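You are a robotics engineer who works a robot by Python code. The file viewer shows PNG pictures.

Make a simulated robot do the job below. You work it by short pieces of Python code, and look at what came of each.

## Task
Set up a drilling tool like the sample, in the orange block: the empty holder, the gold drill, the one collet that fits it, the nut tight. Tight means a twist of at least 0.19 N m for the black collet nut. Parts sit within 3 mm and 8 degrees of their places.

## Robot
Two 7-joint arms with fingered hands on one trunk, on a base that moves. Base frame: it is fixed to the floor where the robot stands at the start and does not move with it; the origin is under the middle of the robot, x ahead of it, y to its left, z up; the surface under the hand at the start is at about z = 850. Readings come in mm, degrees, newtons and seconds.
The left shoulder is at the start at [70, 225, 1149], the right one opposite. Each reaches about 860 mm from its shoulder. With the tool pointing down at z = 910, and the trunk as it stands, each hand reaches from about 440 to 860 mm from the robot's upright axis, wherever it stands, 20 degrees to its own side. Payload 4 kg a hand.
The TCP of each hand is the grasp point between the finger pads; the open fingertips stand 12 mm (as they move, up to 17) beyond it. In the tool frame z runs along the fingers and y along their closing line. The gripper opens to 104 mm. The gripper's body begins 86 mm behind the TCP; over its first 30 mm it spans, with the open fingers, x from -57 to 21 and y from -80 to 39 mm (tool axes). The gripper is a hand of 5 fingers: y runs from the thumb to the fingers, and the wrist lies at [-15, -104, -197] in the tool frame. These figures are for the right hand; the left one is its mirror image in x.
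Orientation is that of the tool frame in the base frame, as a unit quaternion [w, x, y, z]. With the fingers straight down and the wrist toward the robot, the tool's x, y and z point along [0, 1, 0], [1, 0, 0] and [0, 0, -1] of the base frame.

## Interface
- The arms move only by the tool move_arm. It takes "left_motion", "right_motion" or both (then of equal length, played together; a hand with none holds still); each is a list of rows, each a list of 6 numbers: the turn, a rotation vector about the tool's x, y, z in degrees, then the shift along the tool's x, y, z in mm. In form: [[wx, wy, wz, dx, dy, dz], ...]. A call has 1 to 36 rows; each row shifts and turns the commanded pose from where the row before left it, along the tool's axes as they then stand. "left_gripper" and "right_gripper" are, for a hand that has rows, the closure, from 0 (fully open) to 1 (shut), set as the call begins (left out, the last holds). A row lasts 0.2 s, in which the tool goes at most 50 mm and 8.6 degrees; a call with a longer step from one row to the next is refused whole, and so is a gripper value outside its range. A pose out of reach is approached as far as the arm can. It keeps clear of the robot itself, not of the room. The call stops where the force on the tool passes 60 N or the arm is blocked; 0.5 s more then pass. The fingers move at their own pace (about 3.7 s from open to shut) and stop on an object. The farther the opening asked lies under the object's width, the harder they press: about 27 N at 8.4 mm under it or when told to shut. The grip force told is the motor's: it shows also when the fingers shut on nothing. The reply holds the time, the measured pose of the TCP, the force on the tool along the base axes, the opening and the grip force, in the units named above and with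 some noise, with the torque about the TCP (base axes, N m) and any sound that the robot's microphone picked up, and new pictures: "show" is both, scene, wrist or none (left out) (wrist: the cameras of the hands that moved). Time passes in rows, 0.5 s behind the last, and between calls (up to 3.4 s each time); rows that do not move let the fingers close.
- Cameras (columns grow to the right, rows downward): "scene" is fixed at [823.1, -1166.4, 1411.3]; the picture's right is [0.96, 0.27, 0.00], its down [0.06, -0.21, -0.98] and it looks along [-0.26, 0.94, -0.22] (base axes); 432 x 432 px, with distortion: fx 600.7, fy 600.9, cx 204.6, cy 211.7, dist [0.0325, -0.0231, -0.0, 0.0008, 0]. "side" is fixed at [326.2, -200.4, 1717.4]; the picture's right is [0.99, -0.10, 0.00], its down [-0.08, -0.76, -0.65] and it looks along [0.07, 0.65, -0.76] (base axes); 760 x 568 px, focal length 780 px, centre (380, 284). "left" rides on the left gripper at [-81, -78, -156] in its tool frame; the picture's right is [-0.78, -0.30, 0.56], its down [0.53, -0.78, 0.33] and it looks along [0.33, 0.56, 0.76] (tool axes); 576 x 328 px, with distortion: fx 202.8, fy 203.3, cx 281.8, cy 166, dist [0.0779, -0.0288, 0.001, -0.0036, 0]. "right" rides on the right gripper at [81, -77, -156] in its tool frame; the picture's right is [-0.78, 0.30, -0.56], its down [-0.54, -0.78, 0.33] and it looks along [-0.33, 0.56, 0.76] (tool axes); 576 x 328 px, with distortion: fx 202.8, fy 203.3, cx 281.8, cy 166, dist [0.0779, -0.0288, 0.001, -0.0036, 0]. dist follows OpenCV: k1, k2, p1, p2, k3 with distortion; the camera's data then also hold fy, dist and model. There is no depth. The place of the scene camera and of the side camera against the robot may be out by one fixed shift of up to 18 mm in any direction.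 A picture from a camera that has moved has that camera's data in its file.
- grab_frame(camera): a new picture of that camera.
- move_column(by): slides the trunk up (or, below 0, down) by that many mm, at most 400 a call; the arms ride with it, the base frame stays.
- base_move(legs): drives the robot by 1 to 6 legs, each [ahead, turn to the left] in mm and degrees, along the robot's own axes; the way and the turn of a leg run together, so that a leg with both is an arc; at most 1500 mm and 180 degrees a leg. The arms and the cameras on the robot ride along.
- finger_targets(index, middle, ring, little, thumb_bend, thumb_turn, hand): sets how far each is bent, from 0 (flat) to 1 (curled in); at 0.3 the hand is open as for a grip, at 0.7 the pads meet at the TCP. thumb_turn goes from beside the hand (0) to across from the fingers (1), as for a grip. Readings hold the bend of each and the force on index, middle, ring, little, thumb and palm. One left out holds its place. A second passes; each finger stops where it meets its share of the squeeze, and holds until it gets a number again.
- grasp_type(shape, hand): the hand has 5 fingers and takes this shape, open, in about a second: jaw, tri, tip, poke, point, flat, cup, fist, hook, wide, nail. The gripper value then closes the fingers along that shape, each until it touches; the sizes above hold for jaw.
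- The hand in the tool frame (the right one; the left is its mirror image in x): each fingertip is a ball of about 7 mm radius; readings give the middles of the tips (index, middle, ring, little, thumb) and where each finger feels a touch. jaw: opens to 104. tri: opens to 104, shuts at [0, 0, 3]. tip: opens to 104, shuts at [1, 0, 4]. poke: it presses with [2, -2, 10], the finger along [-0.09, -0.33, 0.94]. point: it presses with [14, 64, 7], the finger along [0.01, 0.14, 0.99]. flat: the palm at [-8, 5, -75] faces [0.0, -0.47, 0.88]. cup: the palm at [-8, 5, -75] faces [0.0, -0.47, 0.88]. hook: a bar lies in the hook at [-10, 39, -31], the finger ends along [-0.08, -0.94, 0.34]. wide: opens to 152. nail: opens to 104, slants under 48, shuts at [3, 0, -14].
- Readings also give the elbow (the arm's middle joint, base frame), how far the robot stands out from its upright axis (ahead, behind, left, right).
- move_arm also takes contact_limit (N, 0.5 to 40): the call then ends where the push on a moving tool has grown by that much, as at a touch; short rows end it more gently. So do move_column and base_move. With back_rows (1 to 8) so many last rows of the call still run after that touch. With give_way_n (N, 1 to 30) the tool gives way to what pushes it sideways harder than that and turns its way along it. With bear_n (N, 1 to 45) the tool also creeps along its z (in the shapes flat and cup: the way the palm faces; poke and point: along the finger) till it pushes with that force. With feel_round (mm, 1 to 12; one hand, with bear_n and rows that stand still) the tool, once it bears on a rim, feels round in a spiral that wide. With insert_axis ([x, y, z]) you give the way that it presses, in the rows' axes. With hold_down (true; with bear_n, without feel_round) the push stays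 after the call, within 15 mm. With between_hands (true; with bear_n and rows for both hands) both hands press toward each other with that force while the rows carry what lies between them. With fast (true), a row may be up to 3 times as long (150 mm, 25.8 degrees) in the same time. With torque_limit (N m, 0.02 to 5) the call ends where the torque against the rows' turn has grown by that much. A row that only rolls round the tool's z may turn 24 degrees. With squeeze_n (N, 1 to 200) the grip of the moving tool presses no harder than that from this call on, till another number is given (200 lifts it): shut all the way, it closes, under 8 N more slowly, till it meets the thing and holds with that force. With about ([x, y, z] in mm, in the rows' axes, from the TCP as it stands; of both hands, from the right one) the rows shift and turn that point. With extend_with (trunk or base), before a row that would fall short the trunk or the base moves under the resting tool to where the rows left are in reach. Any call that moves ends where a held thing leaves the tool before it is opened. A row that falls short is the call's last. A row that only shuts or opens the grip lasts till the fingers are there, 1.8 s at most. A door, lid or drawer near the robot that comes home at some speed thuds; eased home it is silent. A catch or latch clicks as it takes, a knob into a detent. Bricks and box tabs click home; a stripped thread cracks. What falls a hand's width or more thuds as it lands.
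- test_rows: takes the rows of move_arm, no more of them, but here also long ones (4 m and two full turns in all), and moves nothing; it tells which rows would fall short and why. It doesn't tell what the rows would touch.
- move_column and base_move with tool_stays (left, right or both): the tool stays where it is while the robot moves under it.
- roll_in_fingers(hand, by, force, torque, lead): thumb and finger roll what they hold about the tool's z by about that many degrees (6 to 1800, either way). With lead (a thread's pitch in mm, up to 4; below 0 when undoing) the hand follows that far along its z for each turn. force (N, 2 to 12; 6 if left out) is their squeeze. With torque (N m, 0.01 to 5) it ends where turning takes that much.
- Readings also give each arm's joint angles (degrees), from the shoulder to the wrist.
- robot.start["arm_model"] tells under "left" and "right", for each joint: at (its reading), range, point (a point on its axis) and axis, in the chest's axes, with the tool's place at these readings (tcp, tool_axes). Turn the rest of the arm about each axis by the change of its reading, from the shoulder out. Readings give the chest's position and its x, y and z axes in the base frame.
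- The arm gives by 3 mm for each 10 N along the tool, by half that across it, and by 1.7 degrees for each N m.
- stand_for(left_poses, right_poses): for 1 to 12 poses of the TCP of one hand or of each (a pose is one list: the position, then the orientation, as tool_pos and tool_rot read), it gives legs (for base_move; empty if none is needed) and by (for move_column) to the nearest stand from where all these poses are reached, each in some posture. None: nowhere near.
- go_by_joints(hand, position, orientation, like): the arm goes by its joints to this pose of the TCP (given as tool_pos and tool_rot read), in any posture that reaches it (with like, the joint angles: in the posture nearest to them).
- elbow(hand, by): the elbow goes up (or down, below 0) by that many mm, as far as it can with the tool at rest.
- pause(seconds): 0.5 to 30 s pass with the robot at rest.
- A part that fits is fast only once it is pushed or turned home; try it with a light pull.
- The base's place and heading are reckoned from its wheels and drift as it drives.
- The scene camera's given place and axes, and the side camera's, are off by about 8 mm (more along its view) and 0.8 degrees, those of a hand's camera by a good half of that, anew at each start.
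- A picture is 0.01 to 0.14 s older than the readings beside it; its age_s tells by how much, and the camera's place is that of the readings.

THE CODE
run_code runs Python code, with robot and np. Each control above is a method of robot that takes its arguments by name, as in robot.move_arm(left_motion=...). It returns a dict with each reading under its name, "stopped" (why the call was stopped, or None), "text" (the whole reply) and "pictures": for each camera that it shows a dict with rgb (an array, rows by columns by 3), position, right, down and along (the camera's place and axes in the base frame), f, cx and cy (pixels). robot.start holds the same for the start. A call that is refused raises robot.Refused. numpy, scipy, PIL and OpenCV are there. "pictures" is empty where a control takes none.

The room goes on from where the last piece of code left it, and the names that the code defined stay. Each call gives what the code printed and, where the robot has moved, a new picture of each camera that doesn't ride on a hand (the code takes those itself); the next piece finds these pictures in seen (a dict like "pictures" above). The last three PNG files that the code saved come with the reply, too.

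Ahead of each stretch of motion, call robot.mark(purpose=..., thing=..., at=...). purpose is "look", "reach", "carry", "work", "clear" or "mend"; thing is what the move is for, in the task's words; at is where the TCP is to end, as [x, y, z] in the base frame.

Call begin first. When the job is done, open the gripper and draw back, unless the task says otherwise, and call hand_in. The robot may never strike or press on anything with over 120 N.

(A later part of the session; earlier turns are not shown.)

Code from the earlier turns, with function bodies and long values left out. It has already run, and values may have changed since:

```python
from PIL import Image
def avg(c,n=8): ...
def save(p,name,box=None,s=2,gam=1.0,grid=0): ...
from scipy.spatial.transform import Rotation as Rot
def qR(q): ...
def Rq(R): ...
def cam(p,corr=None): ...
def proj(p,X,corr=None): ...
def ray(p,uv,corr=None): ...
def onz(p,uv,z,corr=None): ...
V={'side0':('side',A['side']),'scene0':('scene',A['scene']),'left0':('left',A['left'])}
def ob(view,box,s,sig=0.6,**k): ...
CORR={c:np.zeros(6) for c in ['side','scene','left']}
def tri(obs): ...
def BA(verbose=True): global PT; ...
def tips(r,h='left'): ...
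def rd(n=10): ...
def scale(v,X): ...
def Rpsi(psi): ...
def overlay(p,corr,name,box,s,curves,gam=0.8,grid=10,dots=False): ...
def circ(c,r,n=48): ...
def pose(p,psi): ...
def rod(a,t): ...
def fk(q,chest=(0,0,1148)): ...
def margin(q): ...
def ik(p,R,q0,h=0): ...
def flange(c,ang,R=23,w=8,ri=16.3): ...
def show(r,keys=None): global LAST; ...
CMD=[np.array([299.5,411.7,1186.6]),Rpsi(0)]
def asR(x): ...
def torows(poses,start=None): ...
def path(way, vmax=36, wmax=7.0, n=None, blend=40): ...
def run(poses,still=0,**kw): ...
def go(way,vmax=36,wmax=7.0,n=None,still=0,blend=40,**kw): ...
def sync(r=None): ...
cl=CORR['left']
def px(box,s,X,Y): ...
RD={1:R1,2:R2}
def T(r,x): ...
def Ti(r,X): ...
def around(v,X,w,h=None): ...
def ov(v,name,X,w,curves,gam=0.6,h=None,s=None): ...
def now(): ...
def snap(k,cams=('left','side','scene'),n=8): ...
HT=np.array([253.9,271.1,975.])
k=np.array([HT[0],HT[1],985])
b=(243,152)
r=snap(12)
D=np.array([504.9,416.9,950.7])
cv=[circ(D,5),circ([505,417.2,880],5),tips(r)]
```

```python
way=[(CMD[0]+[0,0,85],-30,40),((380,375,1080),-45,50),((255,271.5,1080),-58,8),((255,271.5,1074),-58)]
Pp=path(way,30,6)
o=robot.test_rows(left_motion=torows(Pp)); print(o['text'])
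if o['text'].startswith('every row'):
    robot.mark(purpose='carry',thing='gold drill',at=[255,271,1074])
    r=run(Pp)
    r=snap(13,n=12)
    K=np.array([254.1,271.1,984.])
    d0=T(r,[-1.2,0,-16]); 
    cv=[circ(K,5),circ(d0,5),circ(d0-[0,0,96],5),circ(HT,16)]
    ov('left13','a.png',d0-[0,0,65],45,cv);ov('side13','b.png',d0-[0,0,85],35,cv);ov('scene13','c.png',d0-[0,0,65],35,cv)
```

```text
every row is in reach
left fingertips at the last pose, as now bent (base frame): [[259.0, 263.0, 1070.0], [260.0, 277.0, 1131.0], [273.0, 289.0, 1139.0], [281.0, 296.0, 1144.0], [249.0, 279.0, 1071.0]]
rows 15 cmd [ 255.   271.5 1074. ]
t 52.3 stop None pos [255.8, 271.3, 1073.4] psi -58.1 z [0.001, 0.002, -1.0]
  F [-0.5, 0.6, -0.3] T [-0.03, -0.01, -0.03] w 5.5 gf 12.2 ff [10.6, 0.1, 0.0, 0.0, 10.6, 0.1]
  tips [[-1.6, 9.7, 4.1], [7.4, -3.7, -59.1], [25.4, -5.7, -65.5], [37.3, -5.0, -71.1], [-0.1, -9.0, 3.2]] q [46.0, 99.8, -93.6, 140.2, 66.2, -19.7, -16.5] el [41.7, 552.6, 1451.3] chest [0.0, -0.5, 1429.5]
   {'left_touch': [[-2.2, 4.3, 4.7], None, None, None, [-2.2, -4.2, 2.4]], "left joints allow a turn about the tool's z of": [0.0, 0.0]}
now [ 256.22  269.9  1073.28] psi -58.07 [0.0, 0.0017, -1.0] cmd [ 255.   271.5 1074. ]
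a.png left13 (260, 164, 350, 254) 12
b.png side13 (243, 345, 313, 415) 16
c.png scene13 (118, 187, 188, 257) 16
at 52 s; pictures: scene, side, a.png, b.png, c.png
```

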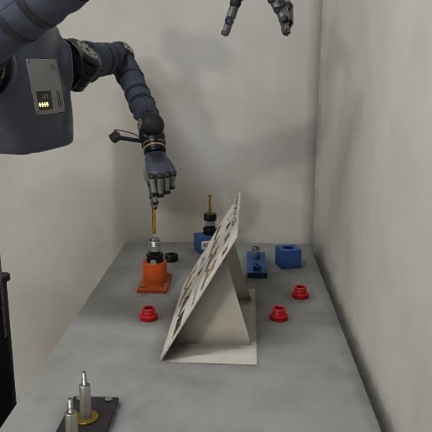

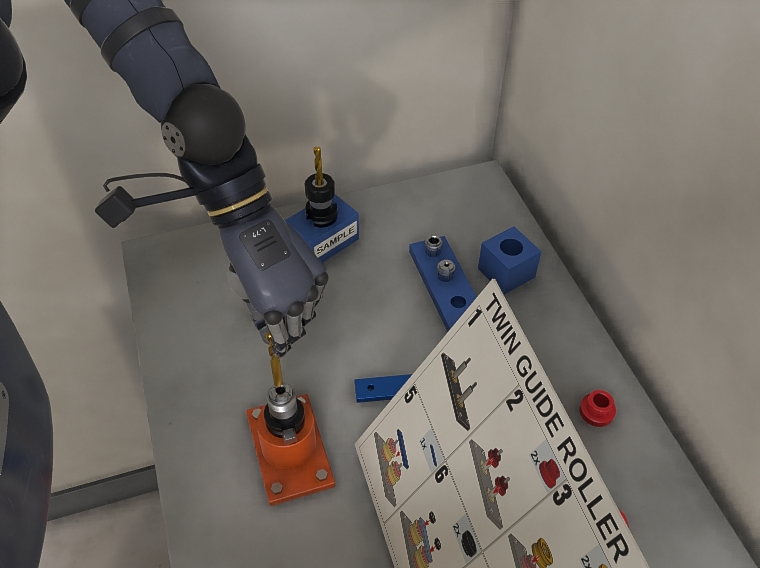

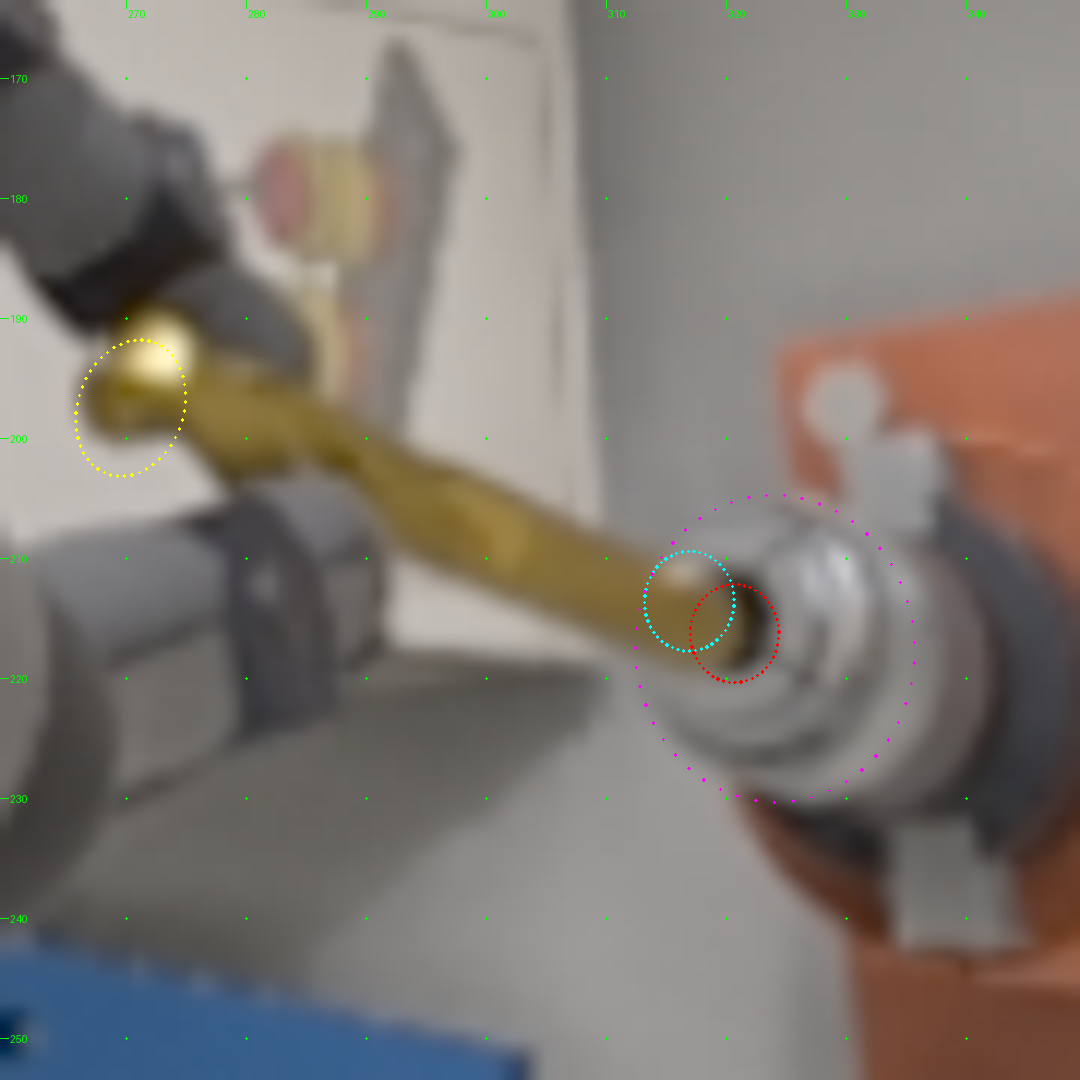

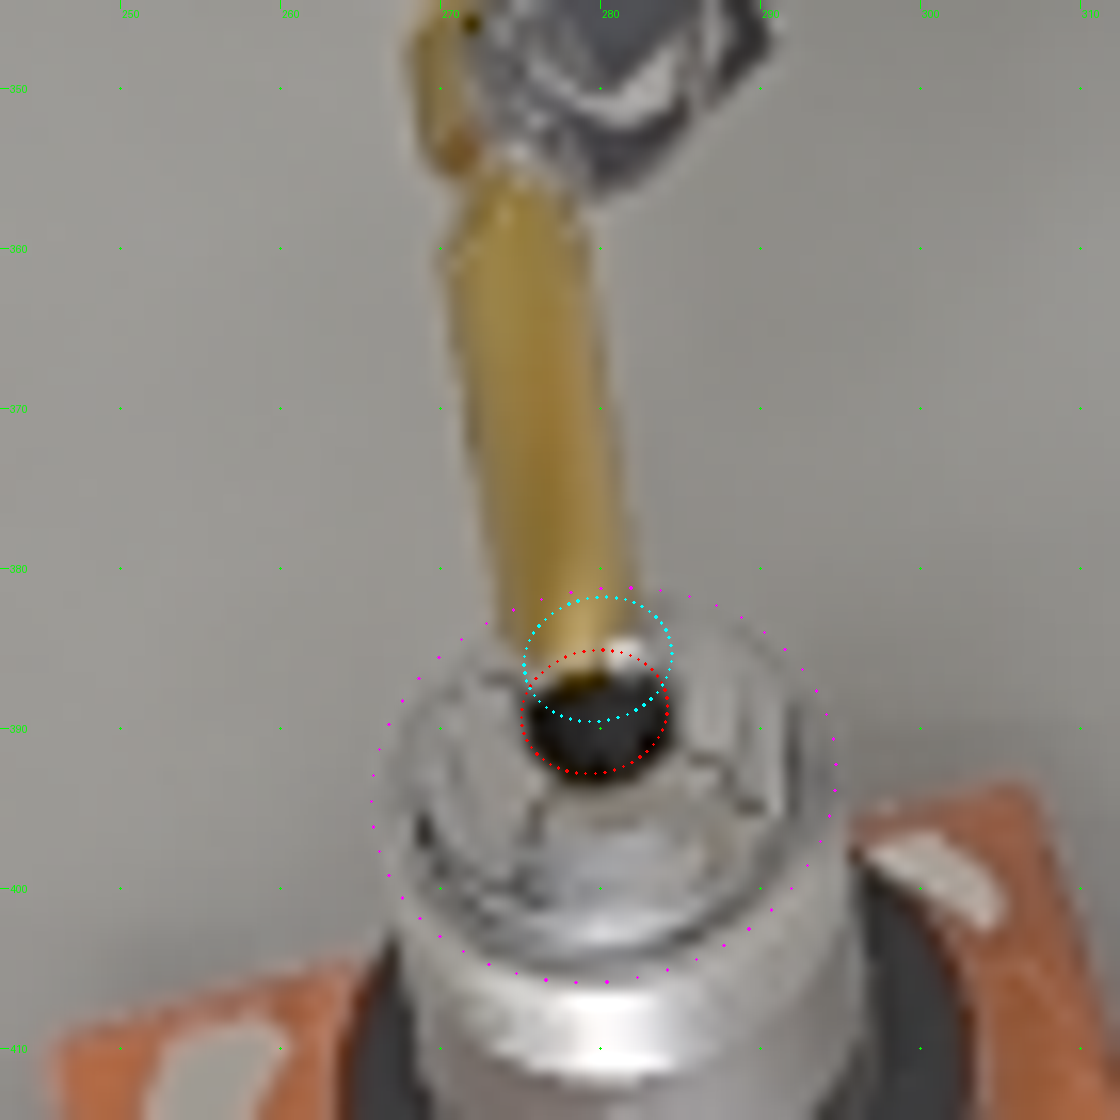

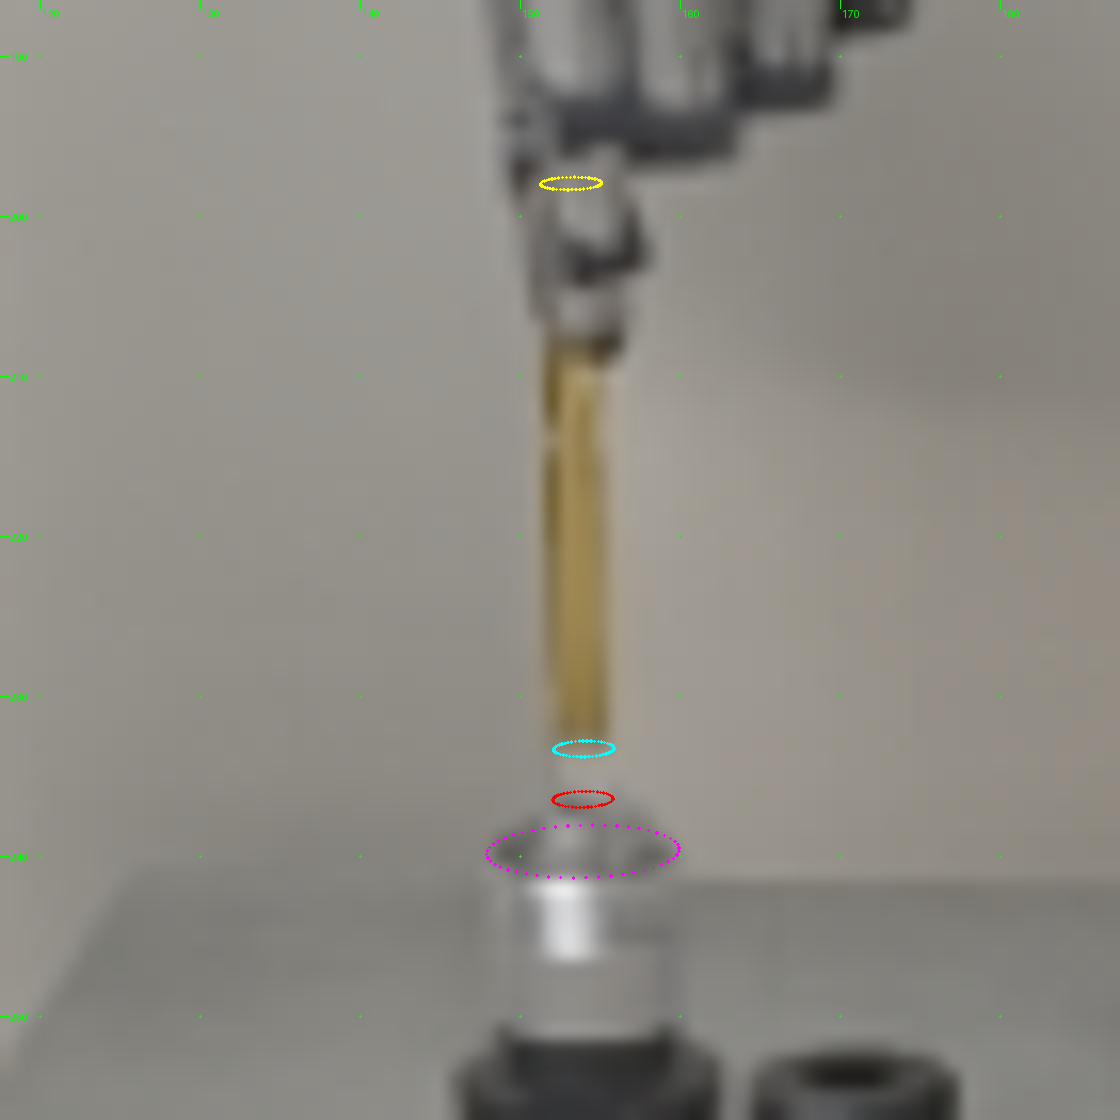

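```python
bl=(260,164);bs=(243,345)
db=tri([('left13',px(bl,12,700,623)),('side13',px(bs,16,576,632))]); kb=tri([('left13',px(bl,12,728,619)),('side13',px(bs,16,597,718))])
print(db,kb,kb-db)
dt=onz(V['left13'][1],px(bl,12,138,372),1089.3,cl); print('top',dt,'axis',(dt-db)/np.linalg.norm(dt-db))
for v,nm,w in [('left13','a.png',22),('side13','b.png',22)]:
    p=dict(V[v][1]); a=p['rgb']; y=(a[...,0]+a[...,1])/2-a[...,2]; p['rgb']=np.stack([y*3.5]*3,-1)
    b=around(v,db,w); i1=overlay(p,CORR[V[v][0]],nm,b,16,[circ(db,5),circ(kb,5.3)],1,10); i2=overlay(V[v][1],CORR[V[v][0]],nm,b,16,[circ(db,5),circ(kb,5.3),circ(kb-[0,0,9],13)],.7,10)
    im=Image.new('RGB',(i1.width*2,i1.height)); im.paste(i1,(0,0)); im.paste(i2,(i1.width,0)); im.save(nm)
```

```text
[253.69 271.36 993.48] [254.39 269.83 985.17] [ 0.7  -1.54 -8.3 ]
top [ 255.02  266.61 1089.3 ] axis [ 0.01 -0.05  1.  ]
at 52 s; pictures: a.png, b.png
```

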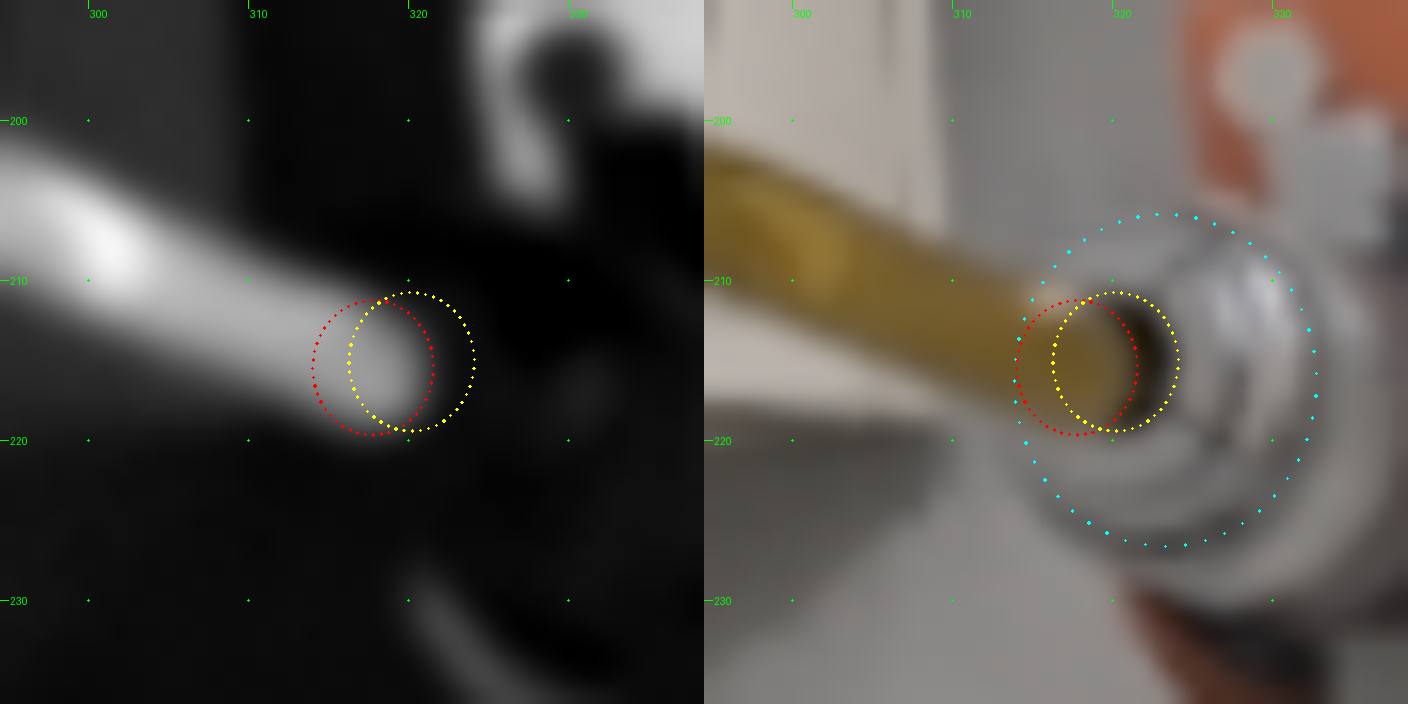

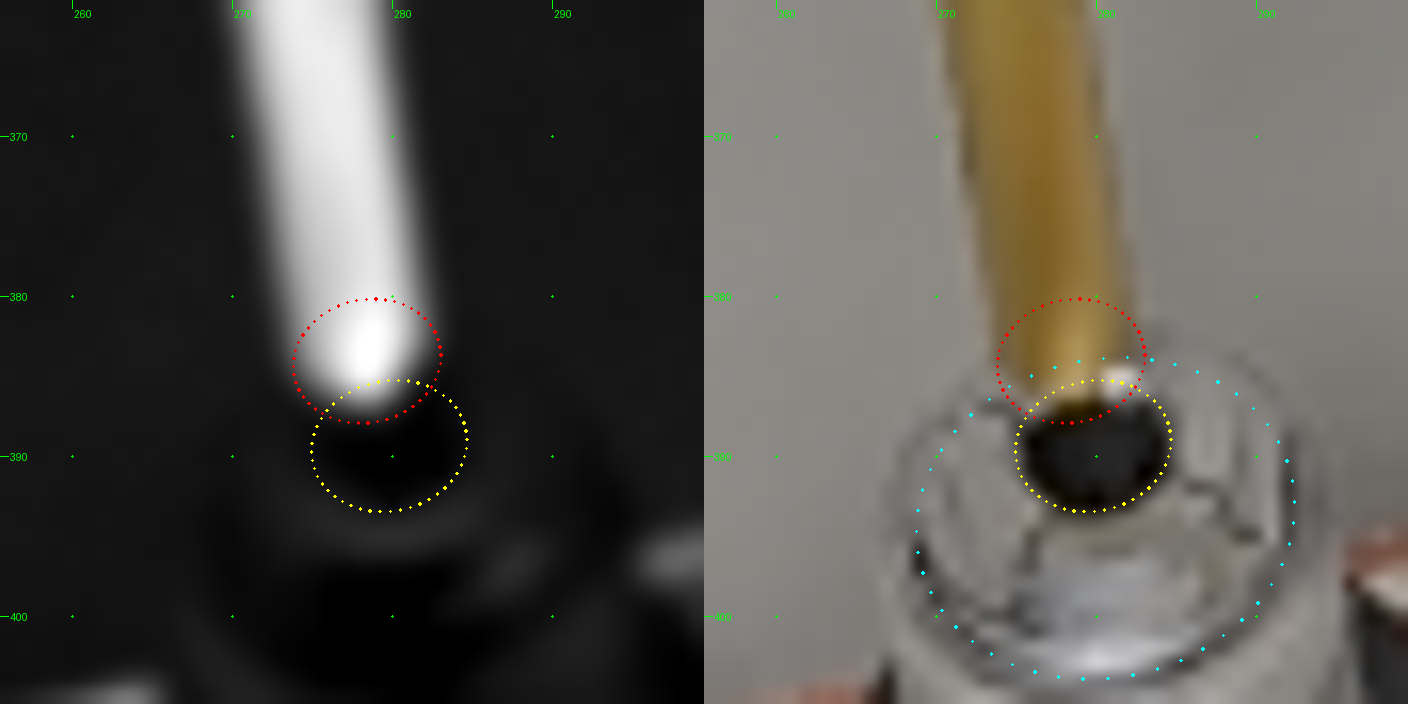

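```python
ax=(dt-db)/np.linalg.norm(dt-db); dR=Rot.from_rotvec(np.cross(ax,[0,0,1])).as_matrix()
tcp=np.array(RD[13]['left_tool_pos']); rel=tcp-db
newp=CMD[0]+(dR@rel-rel)+[0.7,-1.8,-5.5]; newR=dR@CMD[1]
robot.mark(purpose='carry',thing='gold drill',at=[255,273,1030])
r=go([(newp,newR)],n=3,still=1)
r=snap(14,n=12)
def duo(v,nm,X,cv,w=22):
    p=dict(V[v][1]); a=p['rgb']; y=(a[...,0]+a[...,1])/2-a[...,2]; p['rgb']=np.stack([y*3.5]*3,-1)
    b=around(v,X,w); s=int(352/w); i1=overlay(p,CORR[V[v][0]],nm,b,s,cv,1,10); i2=overlay(V[v][1],CORR[V[v][0]],nm,b,s,cv,.7,10)
    im=Image.new('RGB',(i1.width*2,i1.height)); im.paste(i2,(0,0)); im.paste(i1,(i1.width,0)); im.save(nm); print(nm,b,s)
d2=T(r,Ti(RD[13],db)); print(d2,kb)
cv=[circ(d2,5),circ(kb,5.3),circ(kb-[0,0,9],13)]
duo('left14','a.png',d2,cv);duo('side14','b.png',d2,cv)
```

```text
rows 4 cmd [ 254.59  273.65 1068.5 ]
t 53.4 stop None pos [255.5, 273.3, 1066.4] psi -57.9 z [0.014, -0.048, -0.999]
  F [-0.5, 0.4, -0.8] T [-0.02, 0.02, 0.01] w 5.5 gf 12.0 ff [10.6, 0.0, 0.0, 0.0, 10.4, 0.1]
  tips [[-1.6, 9.7, 4.1], [7.4, -3.7, -59.1], [25.4, -5.7, -65.5], [37.3, -5.0, -71.1], [-0.1, -9.0, 3.2]] q [43.0, 100.2, -93.2, 137.9, 76.7, -14.5, -28.2] el [42.5, 556.1, 1454.7] chest [-0.2, -0.8, 1429.5]
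   {'left_touch': [[-1.6, 5.2, 4.4], None, None, None, [-1.7, -3.4, 2.9]], "left joints allow a turn about the tool's z of": [0.0, 0.0]}
now [ 254.16  273.72 1067.44] psi -57.97 [0.0119, -0.046, -0.9989] cmd [ 254.59  273.65 1068.5 ]
[252.58 271.37 987.64] [254.39 269.83 985.17]
a.png (295, 193, 339, 237) 16
b.png (255, 365, 299, 409) 16
at 53 s; pictures: scene, side, a.png, b.png
```

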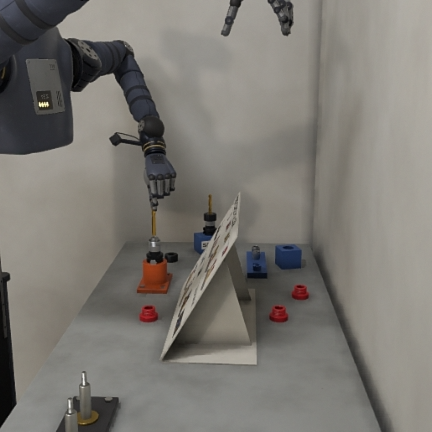

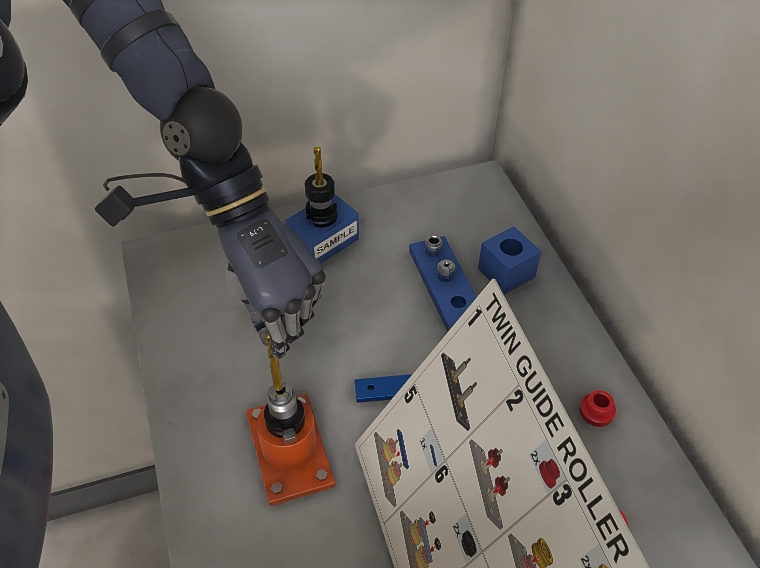

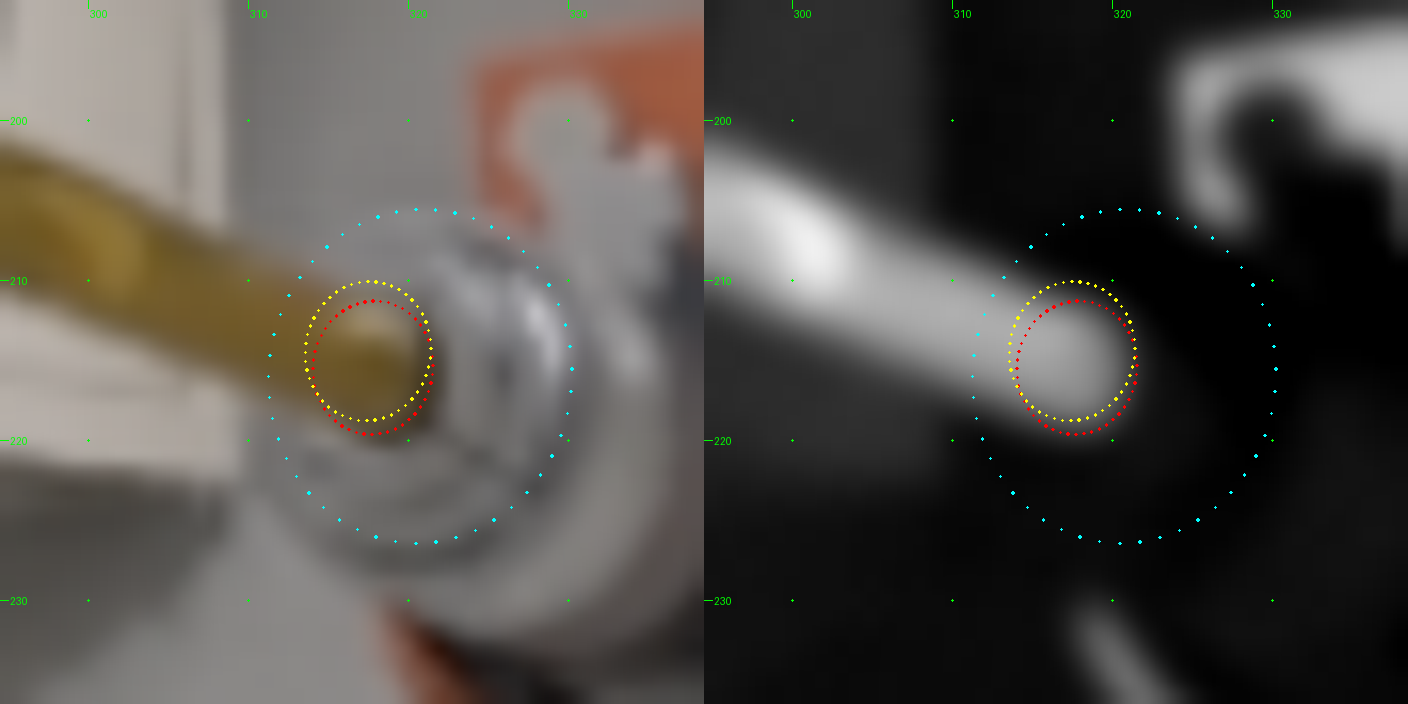

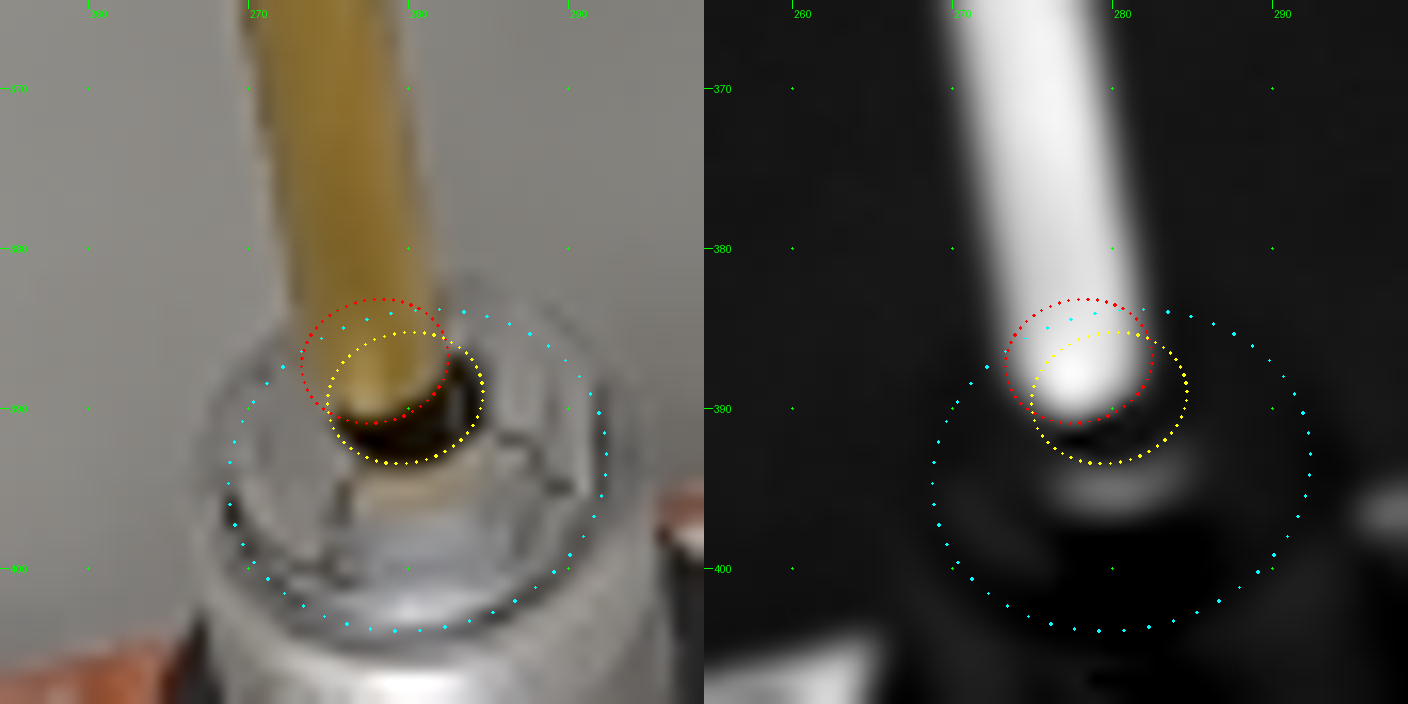

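```python
a=tri([('left14',(317.6,215.4)),('side14',(277.7,386.5))]); b=tri([('left14',(318.4,215.6)),('side14',(279.8,389.4))]); print(a,b,b-a)
dd=b-a; assert np.linalg.norm(dd[:2])<3
c=CMD[0]+[dd[0],dd[1],0]; Rr=CMD[1].copy()
robot.mark(purpose='work',thing='gold drill',at=[256,273,1030])
r=run([(c-[0,0,z],Rr) for z in [1,2.5,4,5.5,7,9,12,16,20,24,28,31,34,36,38,40,42,44]],contact_limit=3)
r=snap(15,n=10)
d2=T(r,Ti(RD[13],db)); d3=T(r,Ti(RD[13],dt)); print(d2,d3)
cv=[circ(d3,5),circ(kb,5.3),circ(kb-[0,0,9],13)]
ov('left15','a.png',kb+[0,0,20],45,cv);ov('side15','b.png',kb+[0,0,20],35,cv);ov('scene15','c.png',kb+[0,0,20],35,cv)
```

```text
[252.39 271.49 988.58] [254.05 270.94 983.18] [ 1.66 -0.54 -5.4 ]
rows 18 cmd [ 256.26  273.11 1024.5 ]
t 57.8 stop stopped in row 18 (left hand): the force on the tool changed by as much as was asked; the commanded pose now lies on the row's line, as far along as the tool got pos [254.5, 272.5, 1026.8] psi -57.9 z [0.014, -0.048, -0.999]
  F [1.0, -0.3, 1.3] T [0.0, 0.0, 0.0] w 5.5 gf 11.9 ff [11.1, 0.0, 0.0, 0.1, 10.8, 0.0]
  tips [[-1.6, 9.7, 4.1], [7.4, -3.7, -59.1], [25.4, -5.7, -65.5], [37.3, -5.0, -71.1], [-0.1, -9.0, 3.2]] q [41.8, 94.0, -97.8, 132.4, 62.7, -10.4, -17.6] el [65.6, 554.9, 1431.8] chest [-0.2, -0.7, 1429.5]
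   {'left_touch': [[-2.1, 4.7, 3.7], None, None, None, [-2.4, -3.1, 2.7]], "left joints allow a turn about the tool's z of": [0.0, 0.0], 'stopped in row 18 (left hand)': "the force on the tool changed by as much as was asked; the commanded pose now lies on the row's line, as far along as the tool got"}
now [ 255.86  271.18 1027.63] psi -57.97 [0.0145, -0.0488, -0.9987] cmd [ 256.26  273.11 1024.5 ]
[254.49 268.61 947.83] [ 254.44  268.71 1043.78]
a.png left15 (248, 160, 338, 250) 12
b.png side15 (243, 344, 313, 414) 16
c.png scene15 (118, 193, 188, 263) 16
at 58 s; pictures: scene, side, a.png, b.png, c.png
```

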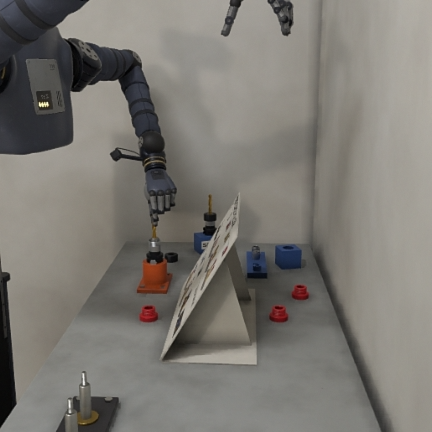

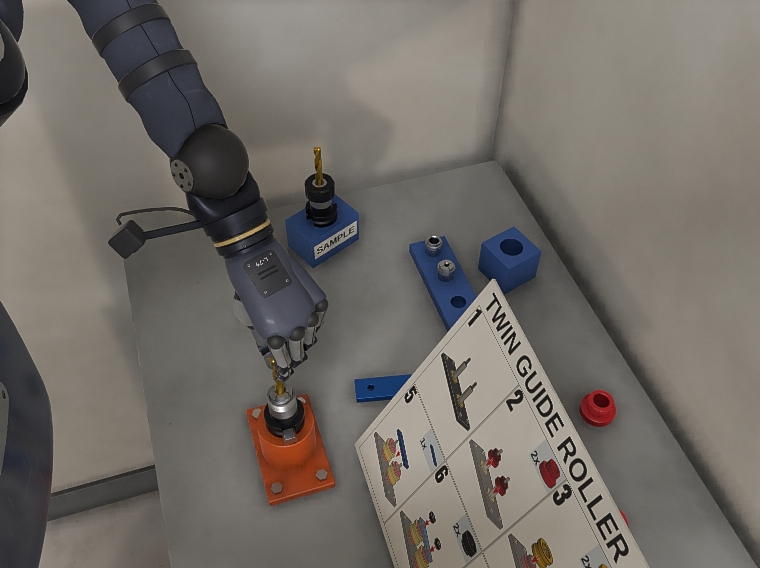

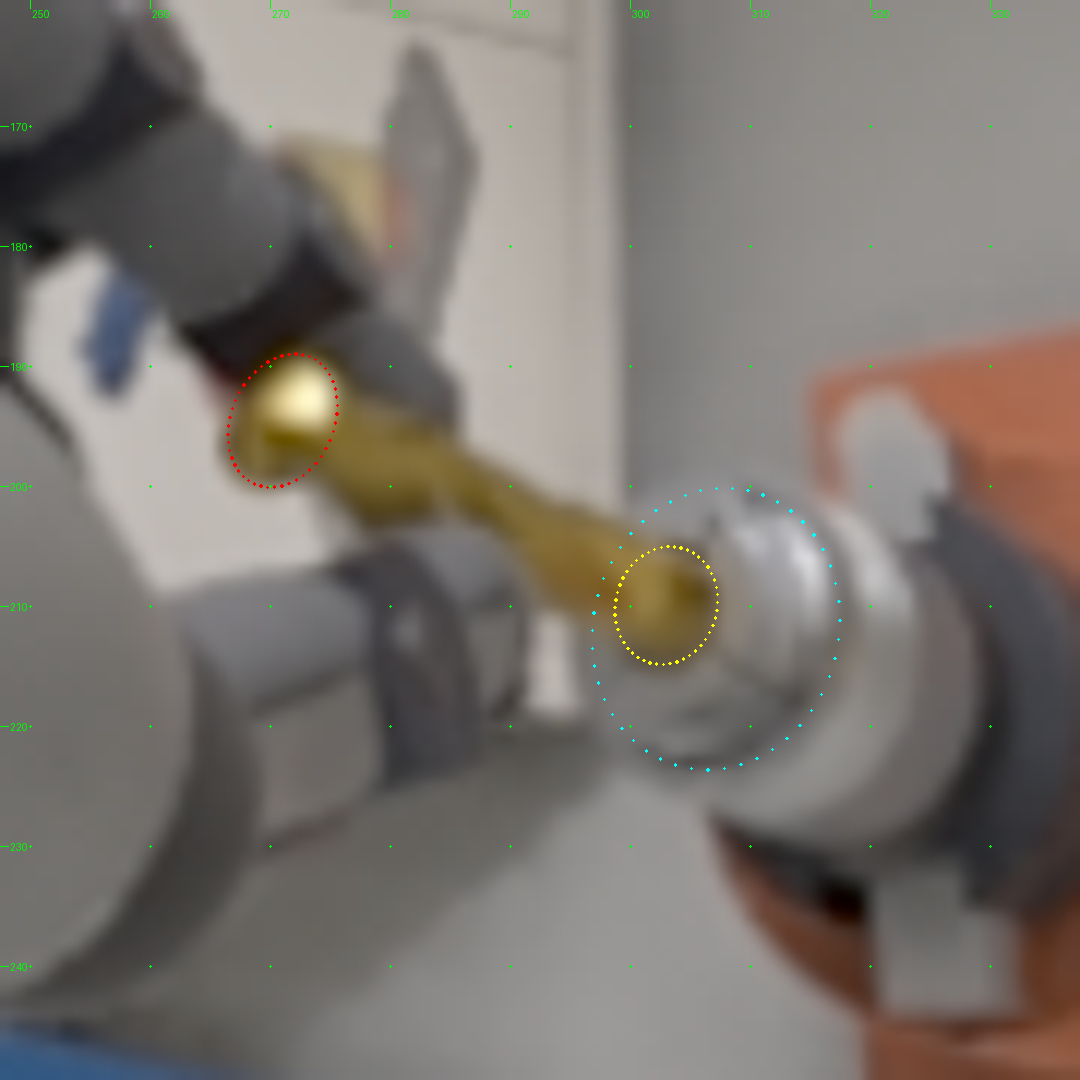

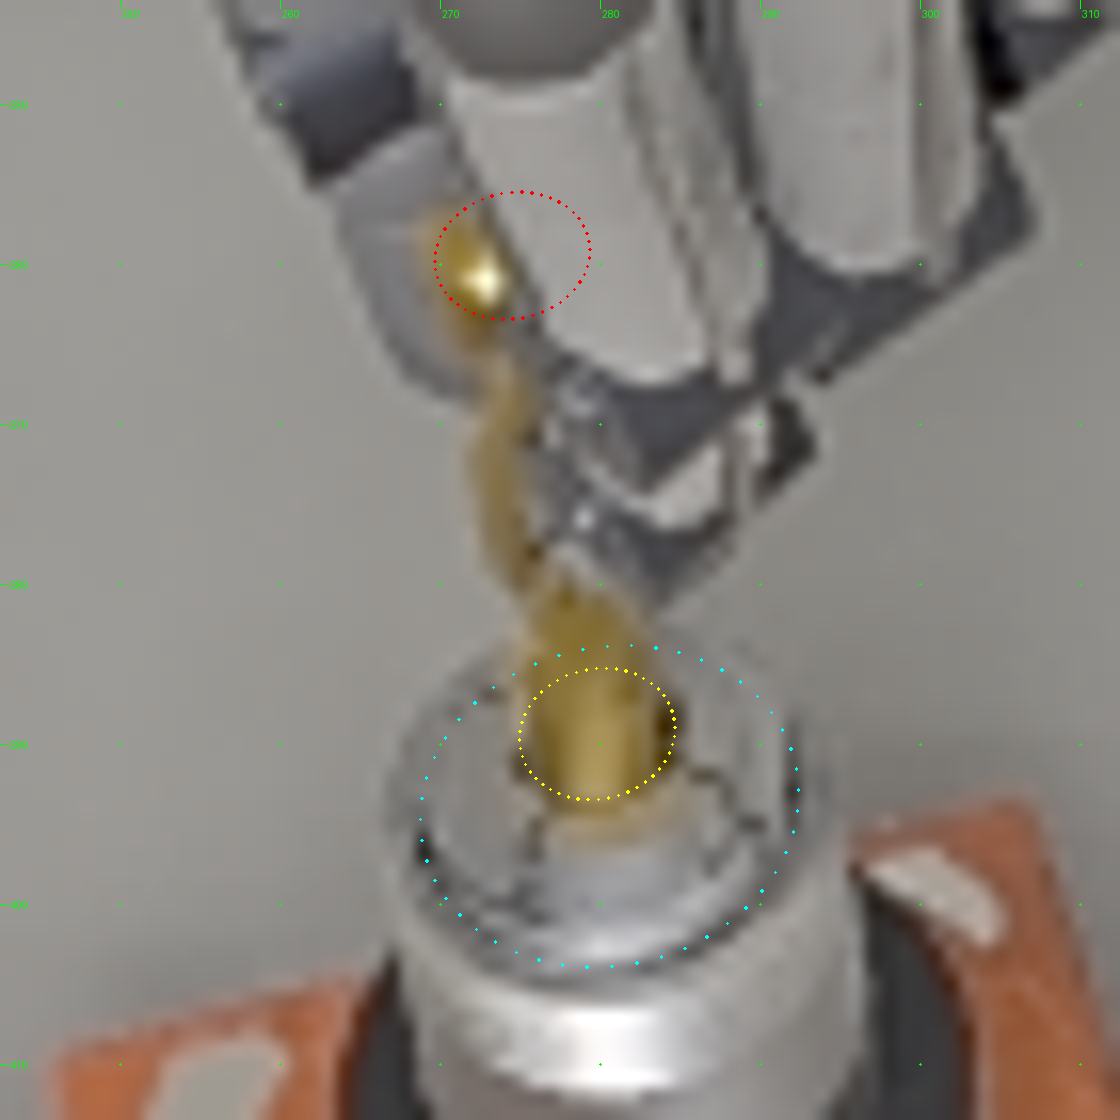

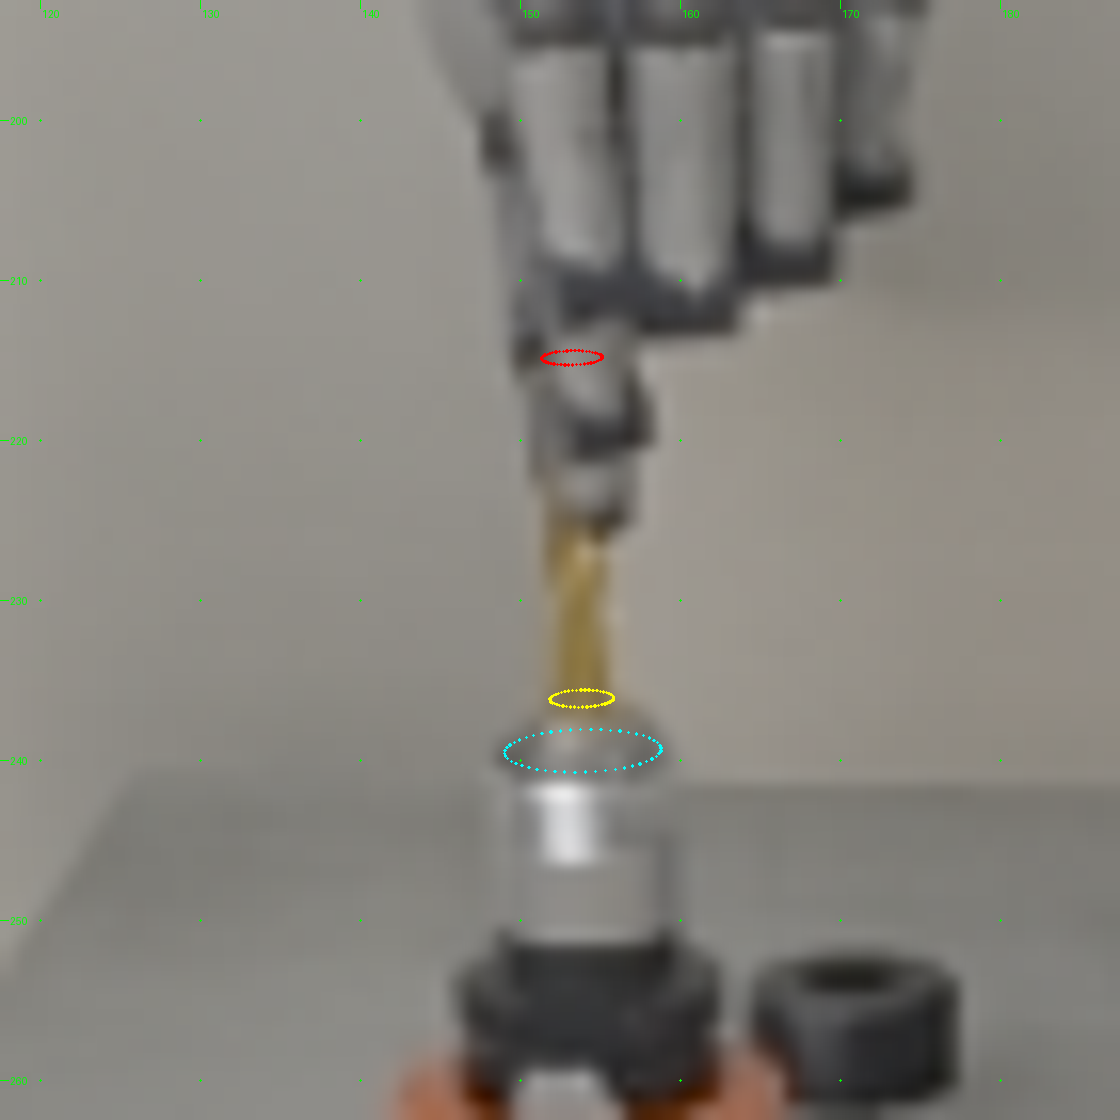

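```python
CMD[0]=np.array([255.3,272.2,1027.0])
robot.mark(purpose='clear',thing='gold drill',at=[255,310,1068])
r=run([],still=1,left_gripper=0.72)
assert r['left_grip_width']>20
r=go([((256,273,1068),CMD[1].copy(),12),((252,318,1068),-52)],vmax=30)
robot.mark(purpose='reach',thing='black collet nut',at=[225,483,895])
r=robot.grasp_type(shape='tri',hand='left')
r=go([((225.3,483.2,965),-40,50),((225.3,483.2,895),-40)],vmax=34,left_gripper=0.40)
r=snap(16)
N=PT['nut']
cv=[circ(N,20.5),circ(N,10),circ(N-[0,0,20],20.5),tips(r)]
ov('left16','a.png',N,50,cv,0.45);ov('side16','b.png',N,45,cv,0.5)
ov('side16','c.png',kb+[0,0,10],45,[circ([254.1,270.6,1043.5],5)])
```

```text
rows 1 cmd [ 255.3  272.2 1027. ]
t 59.5 stop None pos [254.5, 272.6, 1026.7] psi -57.9 z [0.014, -0.048, -0.999]
  F [0.2, 0.6, -1.0] T [0.02, 0.01, 0.0] w 29.1 gf 0.0 ff [0.1, 0.0, 0.0, 0.0, 0.0, 0.1]
  tips [[-0.4, 21.5, 3.9], [8.4, -3.2, -49.1], [24.3, -7.2, -57.7], [37.3, -9.7, -62.2], [-0.5, -23.8, 3.4]] q [41.8, 94.0, -97.8, 132.4, 63.0, -10.4, -17.8] el [65.6, 554.9, 1431.8] chest [-0.3, -0.8, 1429.5]
   {'left_mean force': [0.09, 0.0, 0.37], 'right_mean force': [0.06, 0.22, 0.03], "left joints allow a turn about the tool's z of": [0.0, 0.0]}
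rows 5 cmd [ 252.  318. 1068.]
t 61.1 stop None pos [251.8, 317.5, 1066.5] psi -52.1 z [0.005, 0.004, -1.0]
  F [-0.1, 0.3, -0.1] T [-0.02, -0.02, -0.04] w 29.2 gf 0.0 ff [0.0, 0.0, 0.0, 0.1, 0.0, 0.0]
  tips [[-0.4, 21.5, 3.9], [8.1, -4.3, -47.4], [24.0, -7.3, -56.2], [37.3, -9.7, -62.2], [-0.5, -23.8, 3.4]] q [39.4, 105.5, -91.3, 135.9, 82.5, -11.8, -32.1] el [24.6, 548.1, 1483.0] chest [-0.4, -1.0, 1429.5]
   {"left joints allow a turn about the tool's z of": [0.0, 0.0]}
rows 10 cmd [225.3 483.2 895. ]
t 65.5 stop None pos [226.8, 484.2, 894.7] psi -39.8 z [0.002, 0.005, -1.0]
  F [-0.1, 0.1, 0.5] T [0.0, 0.0, 0.02] w 63.0 gf 0.1 ff [0.1, 0.1, 0.0, 0.0, 0.1, 0.0]
  tips [[-8.3, 38.1, 4.3], [9.9, 39.2, 3.9], [24.0, -7.3, -56.2], [37.3, -9.7, -62.2], [-0.9, -39.5, 2.9]] q [-32.8, 85.7, -39.6, 89.3, 26.4, 23.7, 23.7] el [63.5, 555.7, 1388.0] chest [-0.2, -0.8, 1429.9]
   {"left joints allow a turn about the tool's z of": [230.0, -10.0]}
now [227.12 484.06 895.19] psi -39.91 [-0.0001, 0.0067, -1.0] cmd [225.3 483.2 895. ]
a.png left16 (244, 155, 344, 255) 11
b.png side16 (219, 260, 309, 350) 12
c.png side16 (233, 339, 323, 429) 12
at 66 s; pictures: scene, side, a.png, b.png, c.png
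```

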